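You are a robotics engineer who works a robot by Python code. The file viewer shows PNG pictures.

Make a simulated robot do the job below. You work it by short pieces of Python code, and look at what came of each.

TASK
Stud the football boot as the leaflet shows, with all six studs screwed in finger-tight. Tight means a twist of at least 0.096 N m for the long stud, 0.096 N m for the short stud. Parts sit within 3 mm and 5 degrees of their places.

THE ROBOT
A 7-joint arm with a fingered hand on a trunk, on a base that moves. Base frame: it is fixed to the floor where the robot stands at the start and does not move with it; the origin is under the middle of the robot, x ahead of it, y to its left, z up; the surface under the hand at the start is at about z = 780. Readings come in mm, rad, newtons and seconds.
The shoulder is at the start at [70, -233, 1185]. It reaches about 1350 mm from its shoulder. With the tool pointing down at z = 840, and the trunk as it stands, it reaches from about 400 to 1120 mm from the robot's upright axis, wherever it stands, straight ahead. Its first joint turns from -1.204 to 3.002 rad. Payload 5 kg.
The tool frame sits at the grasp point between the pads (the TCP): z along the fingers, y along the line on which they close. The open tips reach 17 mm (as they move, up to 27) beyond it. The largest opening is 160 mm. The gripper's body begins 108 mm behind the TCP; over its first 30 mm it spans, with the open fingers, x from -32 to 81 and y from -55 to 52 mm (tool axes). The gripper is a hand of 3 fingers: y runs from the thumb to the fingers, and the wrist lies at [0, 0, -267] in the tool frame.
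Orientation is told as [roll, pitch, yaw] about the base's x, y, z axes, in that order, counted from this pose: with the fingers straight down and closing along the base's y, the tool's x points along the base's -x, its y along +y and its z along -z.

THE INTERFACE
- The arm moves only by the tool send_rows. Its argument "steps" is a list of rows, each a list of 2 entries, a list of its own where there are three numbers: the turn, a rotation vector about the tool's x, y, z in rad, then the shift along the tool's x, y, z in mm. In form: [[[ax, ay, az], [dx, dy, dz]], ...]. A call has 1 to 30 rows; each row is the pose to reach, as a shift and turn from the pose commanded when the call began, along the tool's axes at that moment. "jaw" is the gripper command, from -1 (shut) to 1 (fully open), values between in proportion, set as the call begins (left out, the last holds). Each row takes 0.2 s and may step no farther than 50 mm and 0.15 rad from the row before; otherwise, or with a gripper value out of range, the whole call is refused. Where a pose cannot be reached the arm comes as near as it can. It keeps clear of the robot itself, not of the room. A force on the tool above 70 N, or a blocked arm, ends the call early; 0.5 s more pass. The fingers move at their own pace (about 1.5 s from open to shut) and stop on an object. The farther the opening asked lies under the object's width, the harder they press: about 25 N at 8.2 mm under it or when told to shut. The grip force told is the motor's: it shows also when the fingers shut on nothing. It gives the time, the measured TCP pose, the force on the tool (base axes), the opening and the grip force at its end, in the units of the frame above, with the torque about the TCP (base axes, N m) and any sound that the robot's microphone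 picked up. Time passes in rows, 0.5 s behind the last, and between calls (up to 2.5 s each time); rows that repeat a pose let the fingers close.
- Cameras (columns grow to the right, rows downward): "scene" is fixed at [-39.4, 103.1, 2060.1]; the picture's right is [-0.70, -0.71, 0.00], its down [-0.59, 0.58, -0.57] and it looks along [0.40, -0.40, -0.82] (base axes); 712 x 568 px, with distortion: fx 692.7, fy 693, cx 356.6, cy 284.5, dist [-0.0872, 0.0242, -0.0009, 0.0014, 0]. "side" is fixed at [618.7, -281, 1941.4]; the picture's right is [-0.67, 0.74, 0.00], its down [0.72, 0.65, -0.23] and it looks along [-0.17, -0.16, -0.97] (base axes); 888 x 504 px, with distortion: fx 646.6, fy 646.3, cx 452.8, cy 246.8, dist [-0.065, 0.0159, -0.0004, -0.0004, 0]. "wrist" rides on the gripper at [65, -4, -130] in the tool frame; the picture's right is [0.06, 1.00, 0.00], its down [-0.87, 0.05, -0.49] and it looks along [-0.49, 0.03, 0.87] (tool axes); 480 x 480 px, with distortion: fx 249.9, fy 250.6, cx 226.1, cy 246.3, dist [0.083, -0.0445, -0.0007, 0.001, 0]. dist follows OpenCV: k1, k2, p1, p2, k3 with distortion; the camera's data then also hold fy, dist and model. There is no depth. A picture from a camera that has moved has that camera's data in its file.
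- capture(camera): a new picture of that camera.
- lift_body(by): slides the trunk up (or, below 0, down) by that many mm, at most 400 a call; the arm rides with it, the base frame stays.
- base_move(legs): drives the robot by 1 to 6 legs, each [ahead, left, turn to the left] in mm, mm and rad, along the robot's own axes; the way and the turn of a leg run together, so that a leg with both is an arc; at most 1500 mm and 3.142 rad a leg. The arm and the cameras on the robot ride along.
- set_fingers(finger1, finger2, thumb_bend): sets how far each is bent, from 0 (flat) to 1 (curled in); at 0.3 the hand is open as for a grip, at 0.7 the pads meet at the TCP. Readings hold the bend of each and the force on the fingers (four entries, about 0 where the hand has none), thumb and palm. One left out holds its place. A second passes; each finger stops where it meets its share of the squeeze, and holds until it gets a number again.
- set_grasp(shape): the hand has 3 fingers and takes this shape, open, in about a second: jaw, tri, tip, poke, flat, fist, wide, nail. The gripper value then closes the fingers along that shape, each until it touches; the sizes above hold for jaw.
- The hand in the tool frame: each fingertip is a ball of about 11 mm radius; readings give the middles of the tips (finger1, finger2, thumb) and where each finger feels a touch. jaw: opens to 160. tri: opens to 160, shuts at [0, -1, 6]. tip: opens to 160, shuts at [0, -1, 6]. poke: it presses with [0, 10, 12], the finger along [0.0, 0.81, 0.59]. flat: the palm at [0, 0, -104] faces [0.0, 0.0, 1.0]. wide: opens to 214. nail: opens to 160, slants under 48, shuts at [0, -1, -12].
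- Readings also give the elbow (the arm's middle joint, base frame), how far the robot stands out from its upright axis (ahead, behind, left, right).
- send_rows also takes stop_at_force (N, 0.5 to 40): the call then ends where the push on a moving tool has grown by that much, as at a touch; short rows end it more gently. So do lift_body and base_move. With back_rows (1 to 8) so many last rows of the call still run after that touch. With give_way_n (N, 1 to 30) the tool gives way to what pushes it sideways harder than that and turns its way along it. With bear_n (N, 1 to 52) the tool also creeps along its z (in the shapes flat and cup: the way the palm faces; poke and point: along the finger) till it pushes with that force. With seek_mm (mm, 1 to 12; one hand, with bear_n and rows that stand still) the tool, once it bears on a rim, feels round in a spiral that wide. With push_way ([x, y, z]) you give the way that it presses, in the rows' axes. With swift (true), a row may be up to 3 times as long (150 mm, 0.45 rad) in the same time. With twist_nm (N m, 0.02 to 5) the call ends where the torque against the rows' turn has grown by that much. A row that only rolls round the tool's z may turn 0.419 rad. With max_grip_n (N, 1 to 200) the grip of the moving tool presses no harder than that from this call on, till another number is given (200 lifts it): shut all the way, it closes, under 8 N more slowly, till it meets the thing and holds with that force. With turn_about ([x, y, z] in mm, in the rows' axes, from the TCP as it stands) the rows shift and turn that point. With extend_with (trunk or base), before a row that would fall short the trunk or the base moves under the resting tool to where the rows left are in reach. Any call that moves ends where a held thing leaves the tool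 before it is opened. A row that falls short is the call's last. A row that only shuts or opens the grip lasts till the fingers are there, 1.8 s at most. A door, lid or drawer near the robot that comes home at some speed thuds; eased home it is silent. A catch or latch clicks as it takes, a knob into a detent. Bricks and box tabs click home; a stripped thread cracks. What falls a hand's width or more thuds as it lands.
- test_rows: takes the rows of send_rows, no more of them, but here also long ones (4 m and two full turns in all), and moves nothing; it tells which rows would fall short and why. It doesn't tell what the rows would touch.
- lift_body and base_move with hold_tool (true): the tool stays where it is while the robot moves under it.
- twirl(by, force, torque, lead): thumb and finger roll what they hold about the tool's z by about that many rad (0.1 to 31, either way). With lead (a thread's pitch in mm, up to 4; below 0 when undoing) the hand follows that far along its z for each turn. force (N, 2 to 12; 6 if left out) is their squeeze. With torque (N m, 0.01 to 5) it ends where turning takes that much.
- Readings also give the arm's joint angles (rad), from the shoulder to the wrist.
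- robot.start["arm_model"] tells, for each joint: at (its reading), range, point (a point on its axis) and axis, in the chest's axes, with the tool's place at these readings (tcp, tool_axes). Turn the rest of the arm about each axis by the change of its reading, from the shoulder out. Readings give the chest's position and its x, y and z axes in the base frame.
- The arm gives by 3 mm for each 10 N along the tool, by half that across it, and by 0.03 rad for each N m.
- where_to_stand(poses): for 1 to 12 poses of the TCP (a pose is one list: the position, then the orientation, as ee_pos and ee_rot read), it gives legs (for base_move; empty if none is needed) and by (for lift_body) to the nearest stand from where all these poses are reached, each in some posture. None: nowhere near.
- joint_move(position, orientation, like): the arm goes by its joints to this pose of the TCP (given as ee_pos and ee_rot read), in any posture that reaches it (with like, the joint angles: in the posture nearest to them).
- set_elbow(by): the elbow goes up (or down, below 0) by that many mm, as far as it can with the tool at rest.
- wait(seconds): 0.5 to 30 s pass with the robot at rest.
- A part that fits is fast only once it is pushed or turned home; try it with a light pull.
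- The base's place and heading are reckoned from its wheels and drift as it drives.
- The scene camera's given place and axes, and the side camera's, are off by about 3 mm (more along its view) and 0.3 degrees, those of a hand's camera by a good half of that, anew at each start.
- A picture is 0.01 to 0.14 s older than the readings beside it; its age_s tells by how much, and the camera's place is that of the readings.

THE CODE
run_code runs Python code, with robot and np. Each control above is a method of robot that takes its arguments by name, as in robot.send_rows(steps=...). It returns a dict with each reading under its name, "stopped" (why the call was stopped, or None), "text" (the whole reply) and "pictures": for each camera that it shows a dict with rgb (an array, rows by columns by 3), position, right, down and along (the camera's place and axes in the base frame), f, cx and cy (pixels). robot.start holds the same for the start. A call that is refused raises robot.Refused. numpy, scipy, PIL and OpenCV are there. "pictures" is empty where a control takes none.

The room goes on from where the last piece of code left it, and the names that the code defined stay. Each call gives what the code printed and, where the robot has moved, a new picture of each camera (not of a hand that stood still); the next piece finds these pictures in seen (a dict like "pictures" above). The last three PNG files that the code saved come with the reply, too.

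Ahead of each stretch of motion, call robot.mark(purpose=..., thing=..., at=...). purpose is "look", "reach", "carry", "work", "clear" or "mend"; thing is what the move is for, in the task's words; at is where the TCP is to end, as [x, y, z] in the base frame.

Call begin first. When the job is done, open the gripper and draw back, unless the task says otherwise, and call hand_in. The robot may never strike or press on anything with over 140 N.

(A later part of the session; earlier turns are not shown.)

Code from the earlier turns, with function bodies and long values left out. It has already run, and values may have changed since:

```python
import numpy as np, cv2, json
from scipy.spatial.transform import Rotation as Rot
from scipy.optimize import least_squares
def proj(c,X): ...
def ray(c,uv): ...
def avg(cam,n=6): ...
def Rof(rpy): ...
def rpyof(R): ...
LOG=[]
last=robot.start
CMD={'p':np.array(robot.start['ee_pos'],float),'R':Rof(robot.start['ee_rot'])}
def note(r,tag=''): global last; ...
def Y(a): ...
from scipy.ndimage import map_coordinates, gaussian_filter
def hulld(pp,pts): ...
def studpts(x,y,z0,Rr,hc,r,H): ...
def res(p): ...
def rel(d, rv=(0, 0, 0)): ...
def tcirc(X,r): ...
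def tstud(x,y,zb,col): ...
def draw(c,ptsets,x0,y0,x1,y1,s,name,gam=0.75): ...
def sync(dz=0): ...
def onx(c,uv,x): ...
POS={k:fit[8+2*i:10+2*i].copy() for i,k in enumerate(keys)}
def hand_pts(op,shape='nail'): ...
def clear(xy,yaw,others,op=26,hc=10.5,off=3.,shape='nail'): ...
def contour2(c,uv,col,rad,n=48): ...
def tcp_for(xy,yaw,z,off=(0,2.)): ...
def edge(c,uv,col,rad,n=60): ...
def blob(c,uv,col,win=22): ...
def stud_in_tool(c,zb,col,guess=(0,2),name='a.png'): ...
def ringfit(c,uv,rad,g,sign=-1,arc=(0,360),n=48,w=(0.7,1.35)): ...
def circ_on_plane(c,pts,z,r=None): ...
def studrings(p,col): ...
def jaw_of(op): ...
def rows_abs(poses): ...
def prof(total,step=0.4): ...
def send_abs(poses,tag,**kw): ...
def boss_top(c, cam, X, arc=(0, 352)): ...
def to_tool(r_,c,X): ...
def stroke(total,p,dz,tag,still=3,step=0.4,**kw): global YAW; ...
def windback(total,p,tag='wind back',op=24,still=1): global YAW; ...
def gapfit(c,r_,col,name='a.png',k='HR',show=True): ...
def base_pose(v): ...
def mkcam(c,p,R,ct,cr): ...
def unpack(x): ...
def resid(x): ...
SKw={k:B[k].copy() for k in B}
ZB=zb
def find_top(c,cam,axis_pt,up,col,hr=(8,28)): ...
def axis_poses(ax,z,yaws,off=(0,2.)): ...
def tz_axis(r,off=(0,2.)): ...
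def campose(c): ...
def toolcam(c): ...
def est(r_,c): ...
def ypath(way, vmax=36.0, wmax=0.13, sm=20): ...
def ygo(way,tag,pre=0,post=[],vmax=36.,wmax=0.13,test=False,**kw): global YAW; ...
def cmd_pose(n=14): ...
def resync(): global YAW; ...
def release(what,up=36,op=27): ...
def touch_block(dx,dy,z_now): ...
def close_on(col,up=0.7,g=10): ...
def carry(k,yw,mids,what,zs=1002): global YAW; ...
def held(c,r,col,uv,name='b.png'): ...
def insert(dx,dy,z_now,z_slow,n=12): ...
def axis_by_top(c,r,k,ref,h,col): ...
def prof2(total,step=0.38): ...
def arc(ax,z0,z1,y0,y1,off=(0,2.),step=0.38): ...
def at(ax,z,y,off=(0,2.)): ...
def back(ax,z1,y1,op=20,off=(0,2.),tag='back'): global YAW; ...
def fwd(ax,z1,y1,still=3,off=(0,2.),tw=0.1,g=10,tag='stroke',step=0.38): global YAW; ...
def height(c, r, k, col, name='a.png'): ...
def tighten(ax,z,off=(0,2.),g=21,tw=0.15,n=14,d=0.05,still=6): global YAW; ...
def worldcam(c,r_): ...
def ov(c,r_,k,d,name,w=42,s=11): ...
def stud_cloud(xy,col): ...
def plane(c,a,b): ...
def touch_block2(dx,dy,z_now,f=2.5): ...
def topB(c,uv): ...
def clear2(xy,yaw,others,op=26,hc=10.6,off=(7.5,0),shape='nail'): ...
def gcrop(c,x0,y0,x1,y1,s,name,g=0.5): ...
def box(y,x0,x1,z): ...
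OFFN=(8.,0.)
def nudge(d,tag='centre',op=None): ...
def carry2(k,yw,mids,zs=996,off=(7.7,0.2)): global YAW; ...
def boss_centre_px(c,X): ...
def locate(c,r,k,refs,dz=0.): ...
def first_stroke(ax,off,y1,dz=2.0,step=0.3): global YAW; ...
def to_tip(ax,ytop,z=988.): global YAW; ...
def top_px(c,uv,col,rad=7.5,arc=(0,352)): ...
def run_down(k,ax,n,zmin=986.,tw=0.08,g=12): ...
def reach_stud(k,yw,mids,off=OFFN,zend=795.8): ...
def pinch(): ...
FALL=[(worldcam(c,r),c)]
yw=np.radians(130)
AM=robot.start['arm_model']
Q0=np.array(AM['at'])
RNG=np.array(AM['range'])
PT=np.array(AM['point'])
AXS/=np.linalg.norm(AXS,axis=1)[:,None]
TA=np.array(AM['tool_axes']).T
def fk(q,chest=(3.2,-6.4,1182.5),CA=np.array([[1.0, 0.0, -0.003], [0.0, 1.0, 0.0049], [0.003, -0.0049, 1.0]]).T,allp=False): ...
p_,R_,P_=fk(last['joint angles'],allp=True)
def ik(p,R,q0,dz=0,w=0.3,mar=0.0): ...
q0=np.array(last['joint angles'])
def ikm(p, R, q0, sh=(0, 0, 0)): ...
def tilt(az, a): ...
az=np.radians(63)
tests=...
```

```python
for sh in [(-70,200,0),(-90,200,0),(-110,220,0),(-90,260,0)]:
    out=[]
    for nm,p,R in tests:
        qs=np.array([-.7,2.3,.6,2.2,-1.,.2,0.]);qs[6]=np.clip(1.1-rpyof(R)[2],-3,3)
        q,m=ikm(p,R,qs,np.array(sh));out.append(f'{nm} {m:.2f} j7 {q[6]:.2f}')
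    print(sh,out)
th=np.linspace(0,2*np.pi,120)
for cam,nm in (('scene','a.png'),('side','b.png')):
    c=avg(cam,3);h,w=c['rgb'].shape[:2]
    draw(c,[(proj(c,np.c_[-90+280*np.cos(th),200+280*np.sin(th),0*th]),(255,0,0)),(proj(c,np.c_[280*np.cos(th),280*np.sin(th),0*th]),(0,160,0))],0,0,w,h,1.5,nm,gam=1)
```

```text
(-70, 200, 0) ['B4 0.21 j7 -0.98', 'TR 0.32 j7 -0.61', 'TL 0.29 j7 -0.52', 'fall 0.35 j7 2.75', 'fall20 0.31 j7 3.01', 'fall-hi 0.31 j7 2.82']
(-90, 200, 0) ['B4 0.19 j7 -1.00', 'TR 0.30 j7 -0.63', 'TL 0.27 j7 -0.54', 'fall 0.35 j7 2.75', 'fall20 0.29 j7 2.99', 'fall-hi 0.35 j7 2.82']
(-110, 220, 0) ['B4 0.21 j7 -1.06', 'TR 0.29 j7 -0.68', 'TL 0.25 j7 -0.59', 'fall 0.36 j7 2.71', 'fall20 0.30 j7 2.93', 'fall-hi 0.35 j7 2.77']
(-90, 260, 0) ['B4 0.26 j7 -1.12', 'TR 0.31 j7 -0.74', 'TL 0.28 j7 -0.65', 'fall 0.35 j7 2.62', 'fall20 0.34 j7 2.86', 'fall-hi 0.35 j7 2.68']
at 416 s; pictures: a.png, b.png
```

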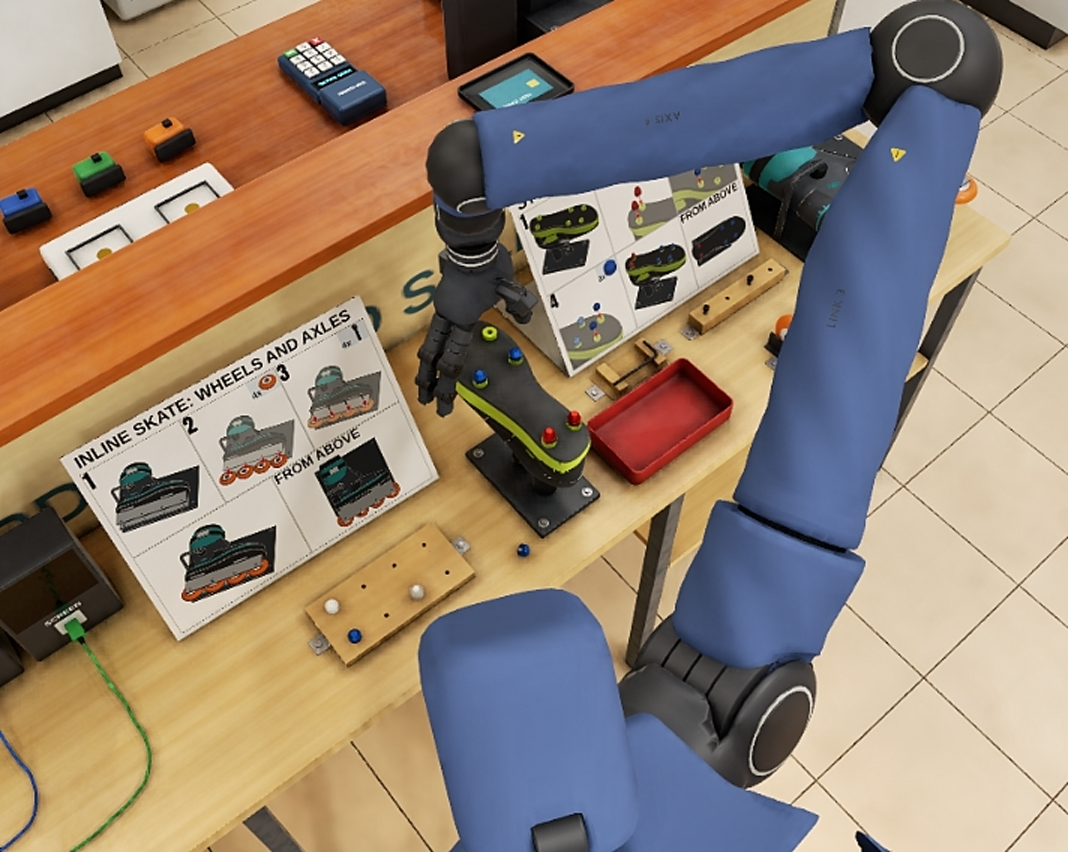

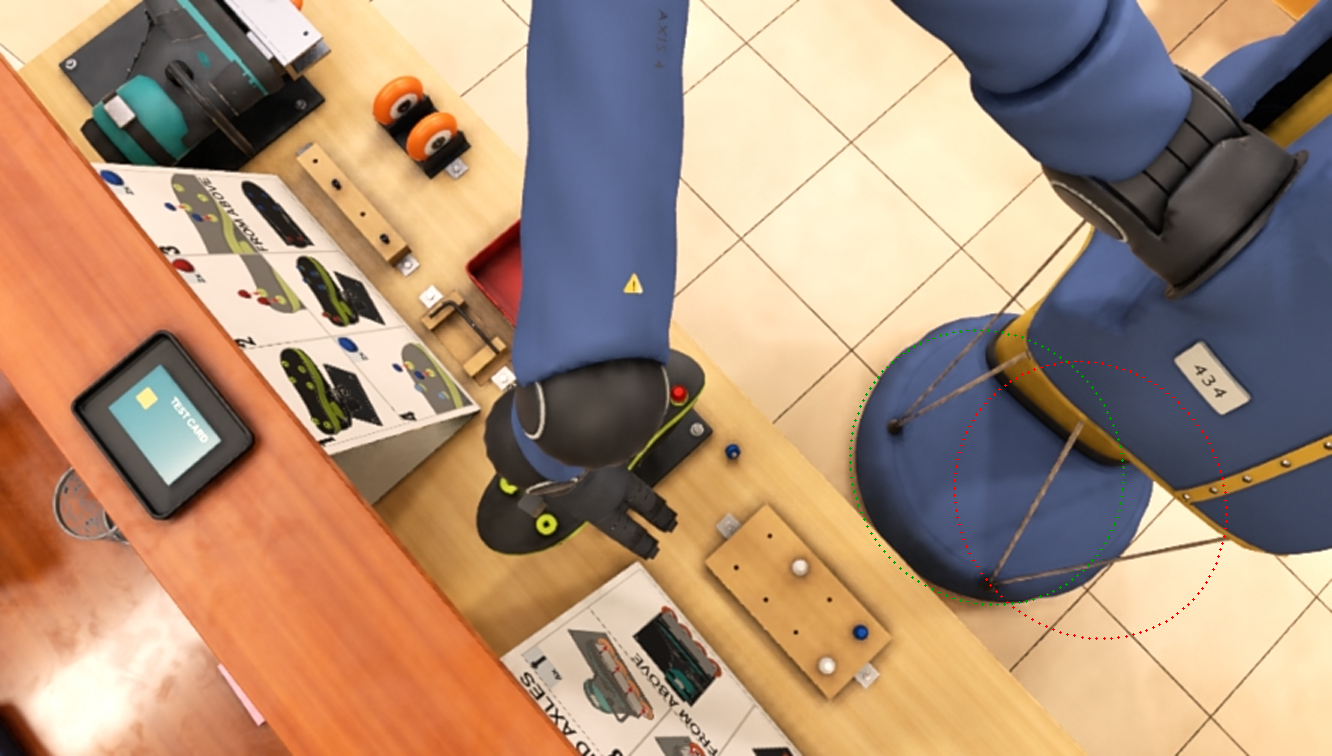

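```python
robot.mark(purpose="reach",thing="short blue stud in the block",at=[round(float(v),1) for v in tcp_for(POS['B4'],yw,794.4,OFFN)])
r=note(robot.base_move(legs=[[-80,210,0]]),'base');print(r['text'])
resync()
c=avg('wrist',6);cw=worldcam(c,r);FALL.append((cw,c))
pts=[proj(cw,np.r_[POS[k],ZB]) for k in POS]+[proj(cw,SKw[k]) for k in SKw]
draw(c,[(np.concatenate(pts),(255,0,255))],0,0,480,480,2.2,'a.png',gam=1)
```

```text
base | t 417.8 stop: None | pos [517.2, -217.6, 1019.4] rot [0.001, 0.002, 0.132] | F [-0.7, -0.1, 0.2] T [-0.04, -0.03, 0.01] | open 159.9 grip 0.1
t: 417.8
ee_pos: [517.2, -217.6, 1019.4]
ee_rot: [0.001, 0.002, 0.132]
wrist_force: [-0.7, -0.1, 0.2]
ft_torque: [-0.04, -0.03, 0.01]
opening: 159.9
finger_force: 0.1
shape: nail
bend: [0.3, 0.3, 0.3]
finger forces: [0.0, 0.0, 0.0, 0.0, 0.0, 0.0]
fingertips: [[15.7, 90.0, 7.2], [-15.2, 89.6, 6.9], [0.0, -91.9, 5.0]]
joint angles: [-0.393, 2.293, 0.414, 2.145, -1.112, 0.49, 0.85]
elbow: [168.7, -435.8, 1523.8]
trunk travel left (down, up): [-572.0, 368.0]
robot x, y, heading: [-80.4, 212.3, -0.004]
stands out: [664.0, 280.0, 280.0, 753.0]
chest position: [-77.0, 205.5, 1181.6]
chest axes: [[1.0, -0.005, -0.0027], [0.005, 1.0, 0.0044], [0.0027, -0.0044, 1.0]]
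commanded [ 517.439 -218.092 1019.414] [0.002 0.001 0.13 ] 0.27 14 measured [517.2, -217.6, 1019.4] [0.001, 0.002, 0.132]
at 418 s; pictures: scene, wrist, side, a.png
```

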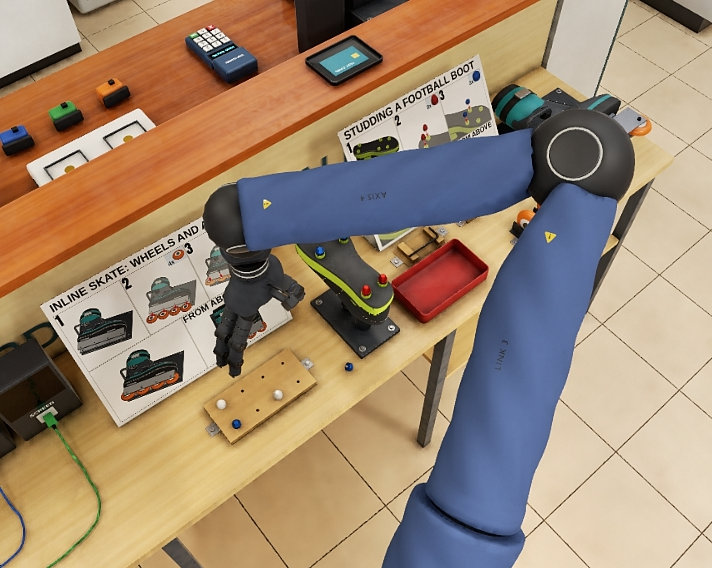

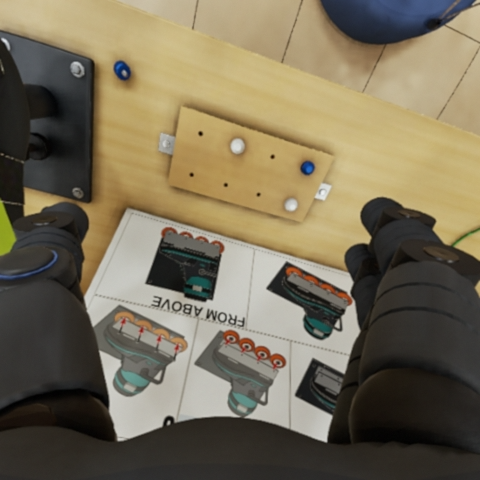

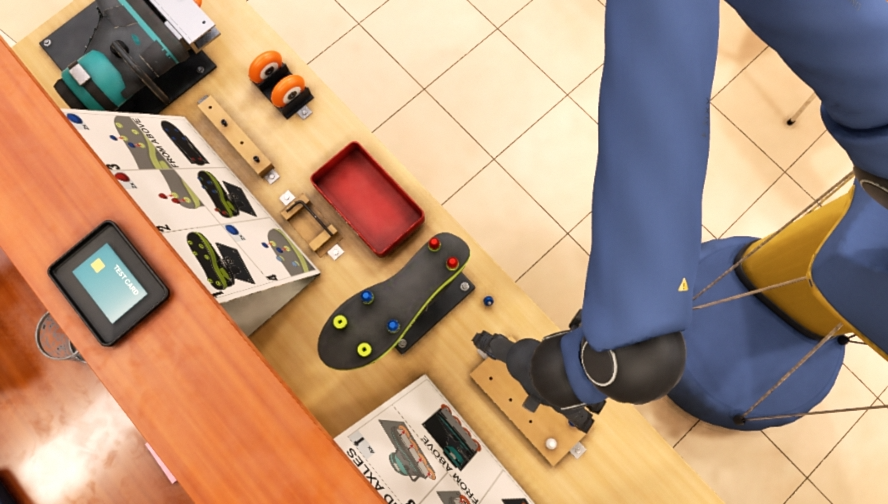

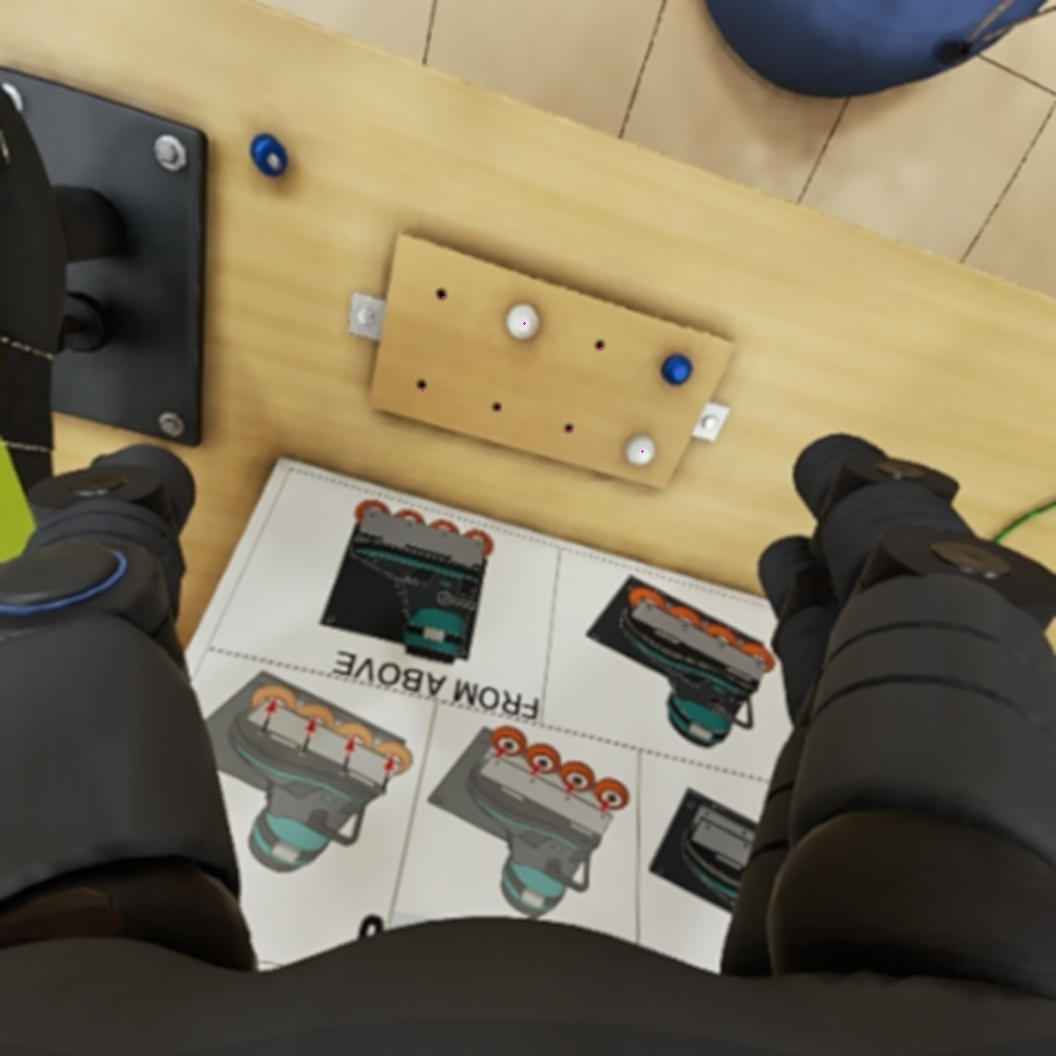

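```python
POS['B4']=POS['B4']+[-0.7,-0.5]
r,c,e,so=reach_stud('B4',yw,[([510,-140,920],np.radians(90))])
print(r['joint angles'])
```

```text
to B4 | t 422.1 stop: None | pos [501.8, -99.9, 796.6] rot [0.002, 0.001, 2.272] | F [0.3, 0.7, 0.6] T [-0.03, 0.01, 0.0] | open 22.5 grip 0.0
     j7 -0.983 tips [[14.9, 21.8, -11.6], [-14.5, 22.4, -12.0], [-0.1, -23.8, -13.6]] ff [0.0, 0.1, 0.1, 0.0, 0.0, 0.0] None 
[502.888 -99.275 796.158] [501.729 -98.352 795.8  ] (array([ 7.336,  0.762, -1.19 ]), np.float64(1.1242969504590543))
[-0.869, 2.431, 0.513, 2.251, -0.846, 0.087, -0.983]
at 422 s; pictures: scene, wrist, side, a.png
```

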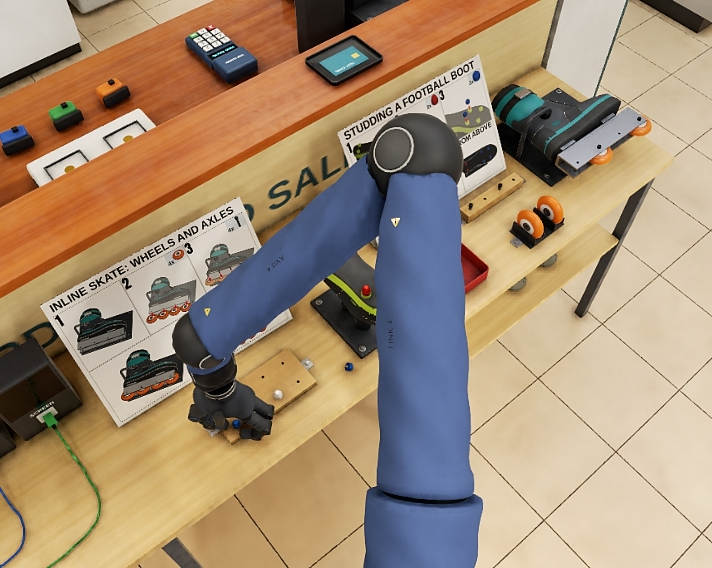

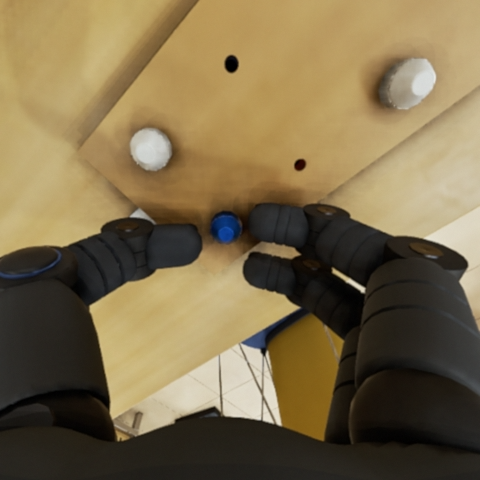

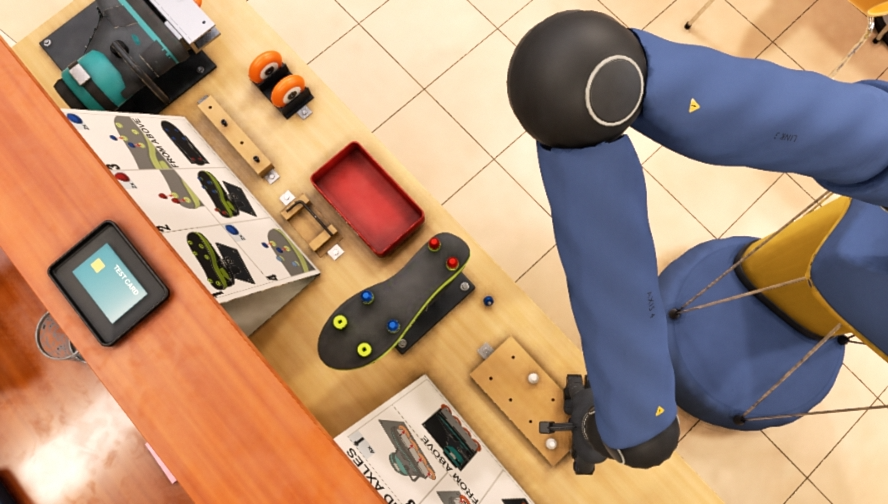

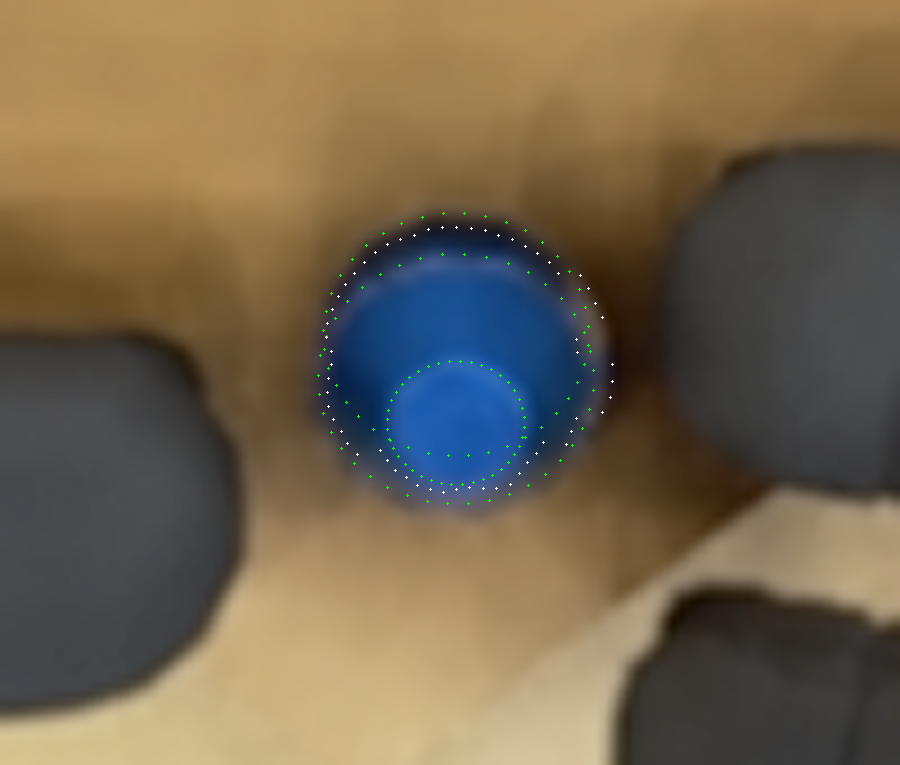

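```python
r=nudge([-0.3,0.7,1.6])
c=avg('wrist');e=est(r,c);s_=stud_in_tool(c,e[2]-ZB,'B',guess=OFFN);print(e,CMD['p'],s_,topB(c,(225,234)))
if 6.7<s_[0][0]<8.6 and abs(s_[0][1])<1.0 and 793.6<e[2]<795.2: r,c=pinch()
```

```text
centre | t 422.7 stop: None | pos [501.1, -99.7, 793.9] rot [0.002, 0.001, 2.272] | F [0.2, 0.3, 0.6] T [0.03, 0.02, 0.0] | open 22.5 grip 0.0
[500.999 -99.344 794.449] [501.    -98.572 794.2  ] (array([ 8.943, -0.593, -1.477]), np.float64(0.9848519398672899)) [223.57 233.28]
at 423 s; pictures: scene, wrist, side, a.png
```

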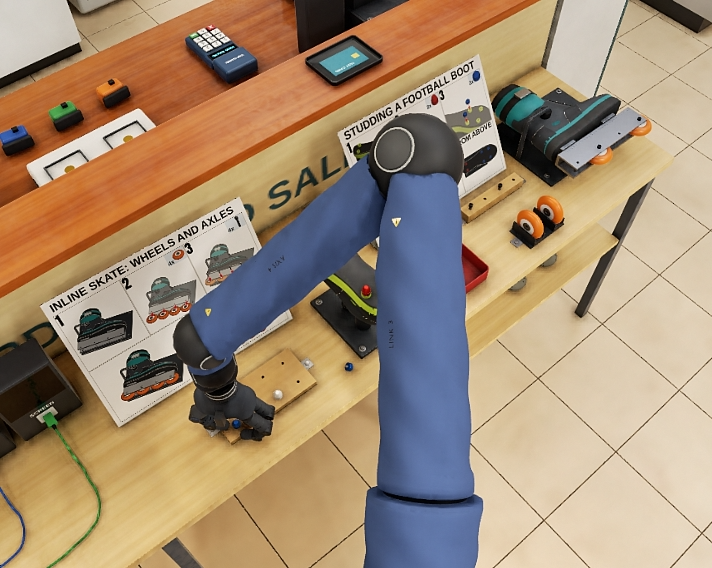

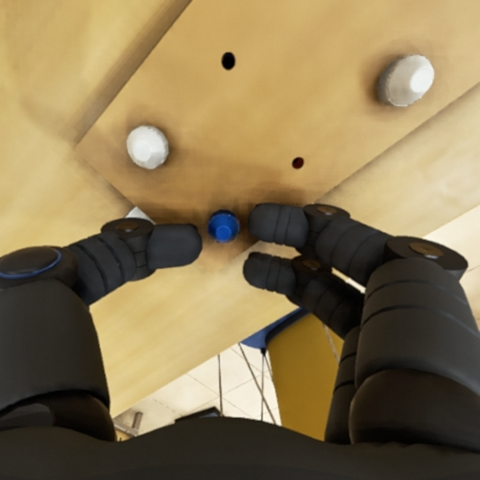

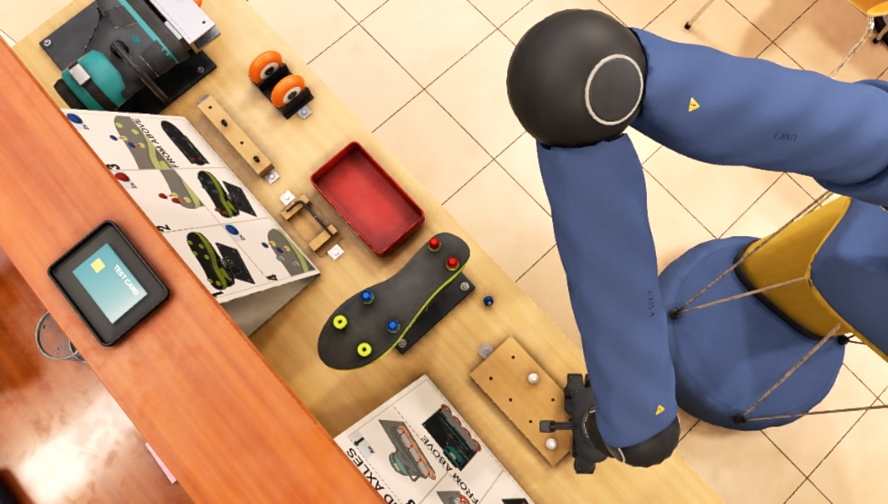

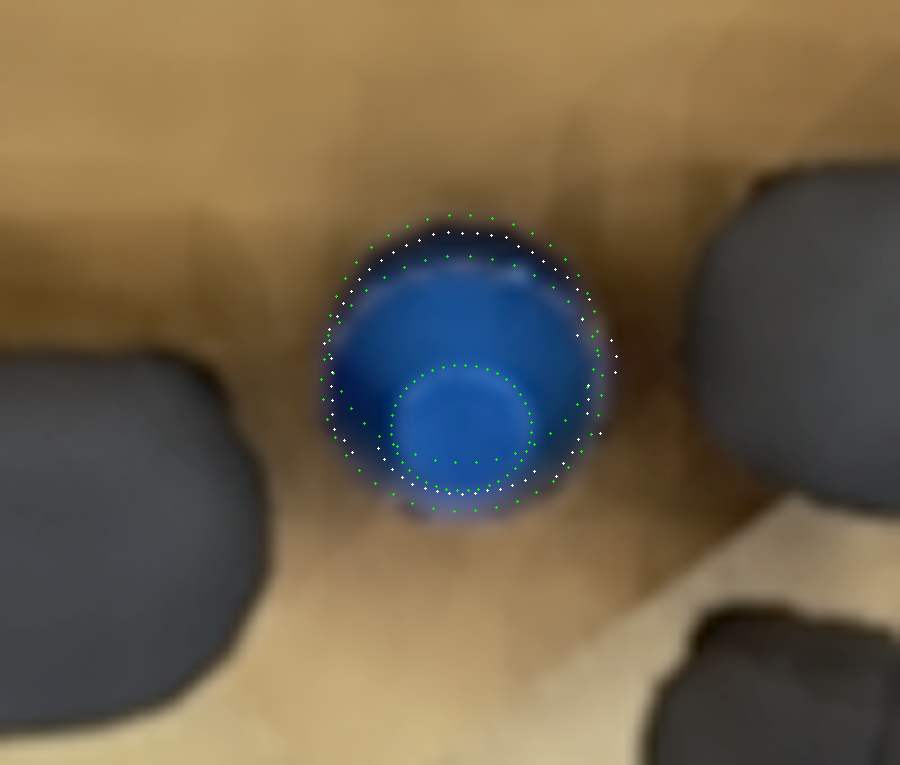

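```python
r=nudge([0.6,-0.1,0.0])
c=avg('wrist');e=est(r,c);s_=stud_in_tool(c,e[2]-ZB,'B',guess=OFFN);print(e,CMD['p'],s_,topB(c,(225,234)))
if 6.7<s_[0][0]<8.6 and abs(s_[0][1])<1.1 and 793.6<e[2]<795.2: r,c=pinch()
```

```text
centre | t 423.1 stop: None | pos [501.2, -99.9, 793.4] rot [0.002, 0.001, 2.272] | F [-0.8, 0.1, 1.3] T [-0.02, -0.01, 0.0] | open 22.5 grip 0.0
[501.128 -99.548 793.955] [501.462 -98.967 794.2  ] (array([ 8.723, -0.72 , -1.475]), np.float64(1.0388589226520548)) [223.5  233.73]
at 423 s; pictures: scene, wrist, side, a.png
```

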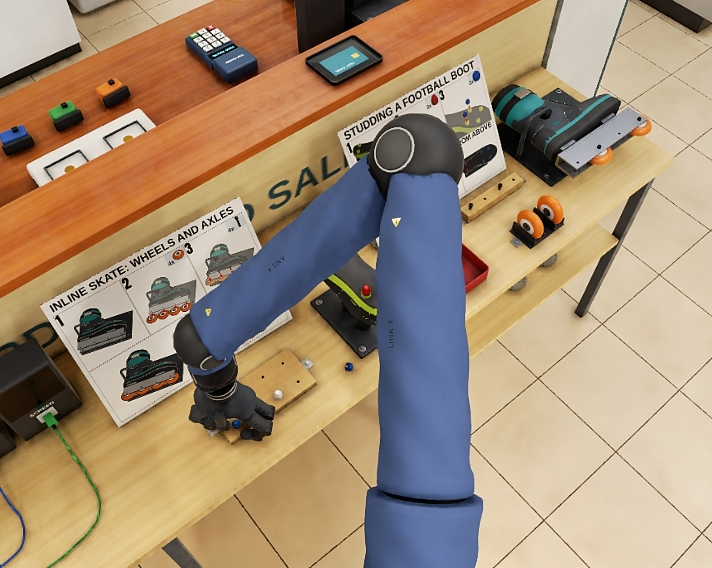

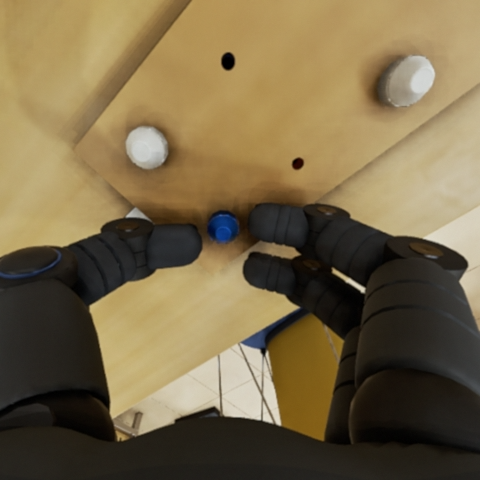

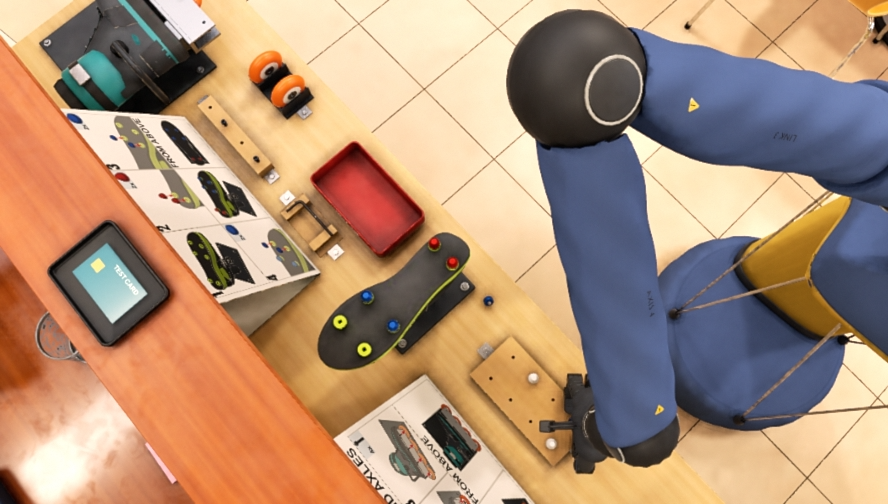

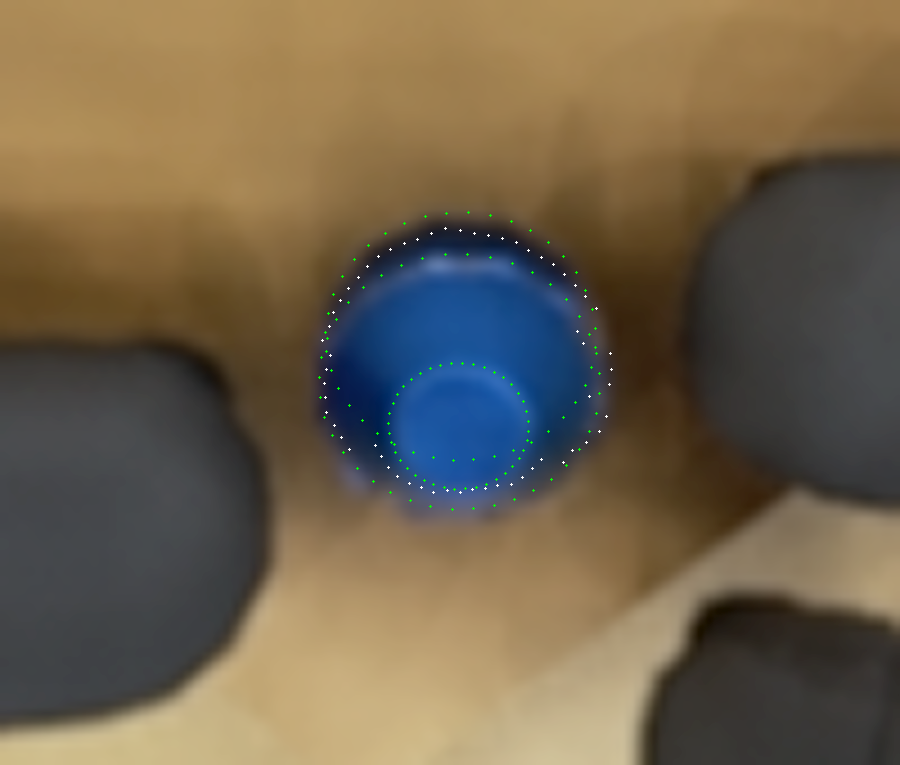

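```python
r,c=pinch()
```

```text
close | t 425.1 stop: None | pos [501.0, -101.7, 795.0] rot [0.002, 0.001, 2.272] | F [0.3, -0.3, 0.6] T [0.01, 0.0, 0.01] | open 5.5 grip 6.2
[[15.1, 15.1, -10.9], [-14.6, 7.7, -13.0], [0.3, -16.8, -12.7]] [4.9, 0.1, 0.0, 0.0, 5.0, 0.0] [[8.3, 7.9, -2.4], None, [6.6, -9.0, -4.0]]
[array([223.1, 233.7]), array([223.88, 233.68])]
at 425 s; pictures: scene, wrist, side, b.png
```

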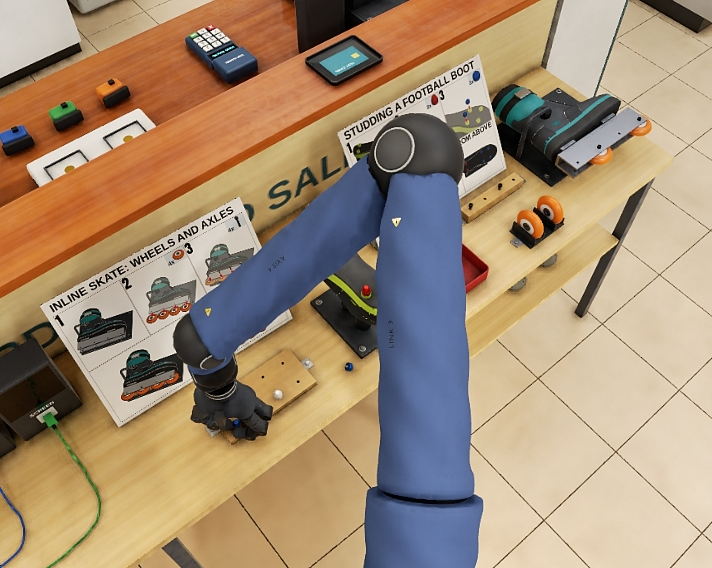

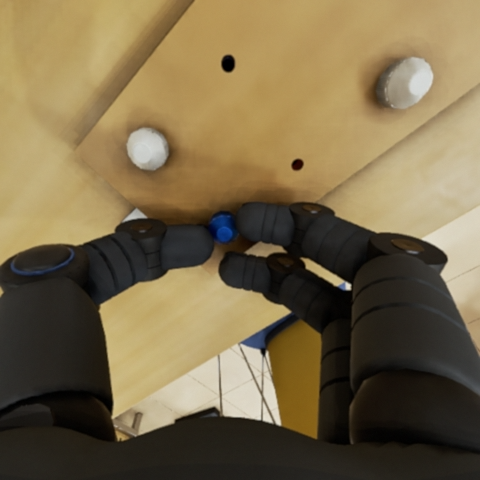

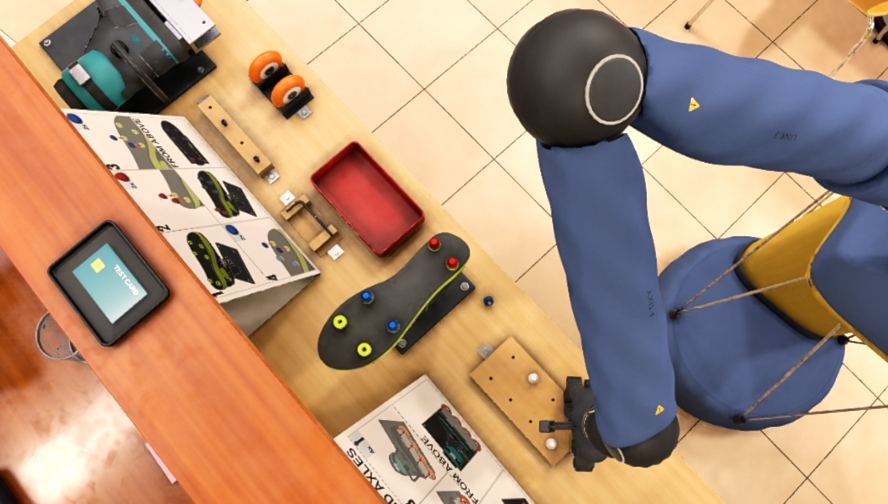

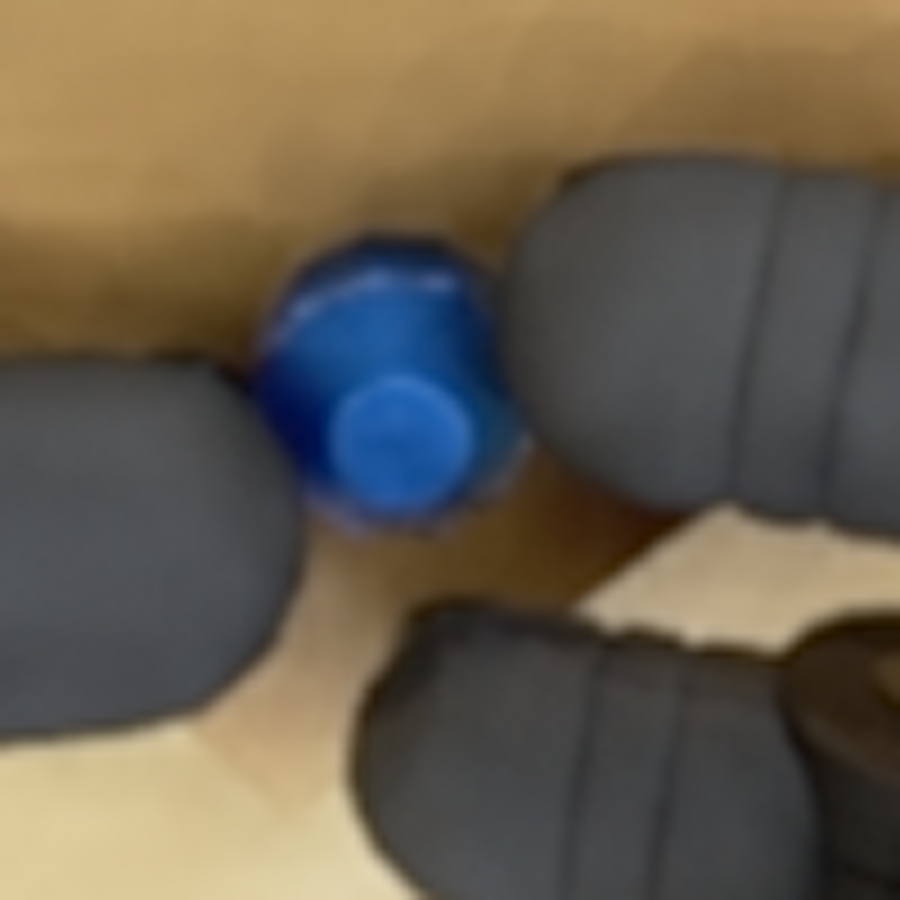

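```python
cs=avg('scene',3);cd=avg('side',3)
def edge_pts(c,p0,p1,n=25,w=6):
    p0=np.array(p0,float);p1=np.array(p1,float);d=(p1-p0)/np.linalg.norm(p1-p0);nn=np.array([-d[1],d[0]]);g=c['fl'][...,1];out=[]
    for s in np.linspace(0,1,n):
        ss=np.arange(-w,w,0.1);xy=p0+(p1-p0)*s+ss[:,None]*nn
        v=map_coordinates(g,[xy[:,1],xy[:,0]],order=1,mode='nearest');out.append(xy[np.argmax(abs(np.convolve(np.gradient(v),np.ones(7),'same'))[5:-5])+5])
    return np.array(out)
ea=edge_pts(cs,(20,285),(330,115));eb=edge_pts(cd,(20,72),(380,495))
def plane(c,pts):
    D=np.array([ray(c,p)[1] for p in pts])
    for it in range(3):
        n=np.linalg.svd(D)[2][-1];e_=abs(D@n);D=D[e_<=max(np.percentile(e_,75),1e-4)]
    return n,n@np.array(c['position'])
(n1,d1),(n2,d2)=plane(cs,ea),plane(cd,eb)
for yy in (-600,-485,-430,-300):
    s=np.linalg.solve(np.array([[n1[0],n1[2]],[n2[0],n2[2]]]),[d1-n1[1]*yy,d2-n2[1]*yy]);print(yy,s)
draw(cs,[(ea,(0,255,255))],0,0,712,568,1.3,'a.png',gam=1);draw(cd,[(eb,(0,255,255))],0,0,888,504,1.2,'b.png',gam=1)
```

```text
-600 [ 724.806 1152.531]
-485 [ 735.283 1152.474]
-430 [ 740.293 1152.447]
-300 [ 752.136 1152.382]
at 425 s; pictures: a.png, b.png
```

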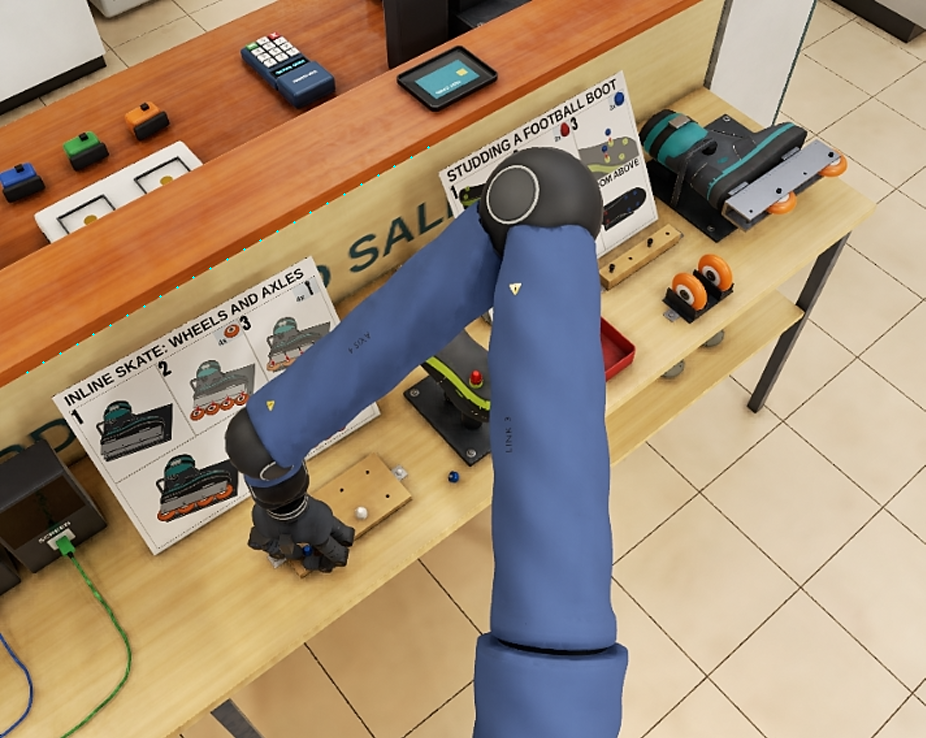

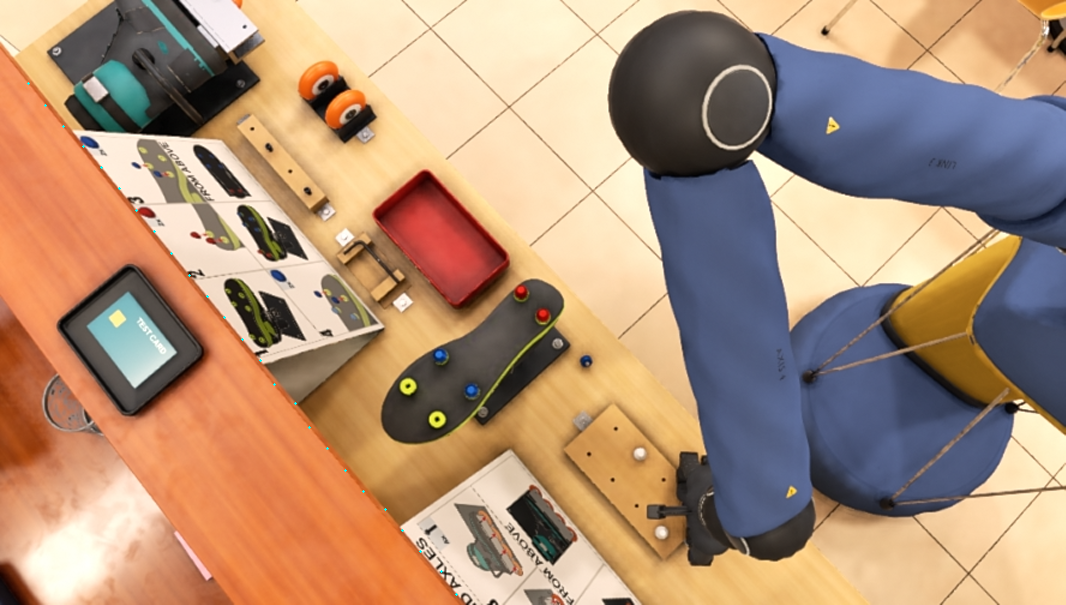

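```python
cs=avg('scene',8);cd=avg('side',8)
pe=np.array(last['ee_pos']);Re=Rof(last['ee_rot'])
def box(x0,x1,y0,y1,z0,z1,n=8):
    P=[];s=np.linspace(0,1,n)
    for a in (x0,x1):
        for b in (y0,y1): P+=[[a,b,z0+(z1-z0)*t] for t in s]
    for a in (x0,x1):
        for b in (z0,z1): P+=[[a,y0+(y1-y0)*t,b] for t in s]
    for a in (y0,y1):
        for b in (z0,z1): P+=[[x0+(x1-x0)*t,a,b] for t in s]
    return np.array(P)
W=lambda P:np.array(P)@Re.T+pe
for c_,nm in((cd,'a.png'),(cs,'b.png')):
    u=proj(c_,W([[55,-4,-130]]))[0].astype(int)
    draw(c_,[(proj(c_,W([[65,-4,-130]])),(255,0,0)),(proj(c_,W([[x,-4,-138] for x in (0,10,20,30,40,50,60,70,80,90)])),(0,255,0)),(proj(c_,W([[81,y,-138] for y in (-24,-14,-4,6,16)])),(255,255,0))],u[0]-40,u[1]-40,u[0]+40,u[1]+40,12,nm,gam=0.5)
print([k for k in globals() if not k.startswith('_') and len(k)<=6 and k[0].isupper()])
```

```text
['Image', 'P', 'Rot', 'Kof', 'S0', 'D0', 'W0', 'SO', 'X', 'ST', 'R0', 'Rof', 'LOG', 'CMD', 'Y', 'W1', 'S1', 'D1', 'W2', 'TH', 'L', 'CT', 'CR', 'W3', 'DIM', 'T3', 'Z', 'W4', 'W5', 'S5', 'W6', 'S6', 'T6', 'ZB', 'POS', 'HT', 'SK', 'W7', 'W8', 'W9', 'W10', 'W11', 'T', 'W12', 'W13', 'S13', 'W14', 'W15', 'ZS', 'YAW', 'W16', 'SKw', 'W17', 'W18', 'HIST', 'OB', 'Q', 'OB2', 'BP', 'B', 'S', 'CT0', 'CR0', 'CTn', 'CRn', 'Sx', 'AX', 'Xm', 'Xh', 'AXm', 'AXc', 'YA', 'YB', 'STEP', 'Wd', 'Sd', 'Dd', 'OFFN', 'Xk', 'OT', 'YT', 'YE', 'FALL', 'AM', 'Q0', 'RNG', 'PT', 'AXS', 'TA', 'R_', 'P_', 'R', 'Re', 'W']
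at 425 s; pictures: a.png, b.png
```

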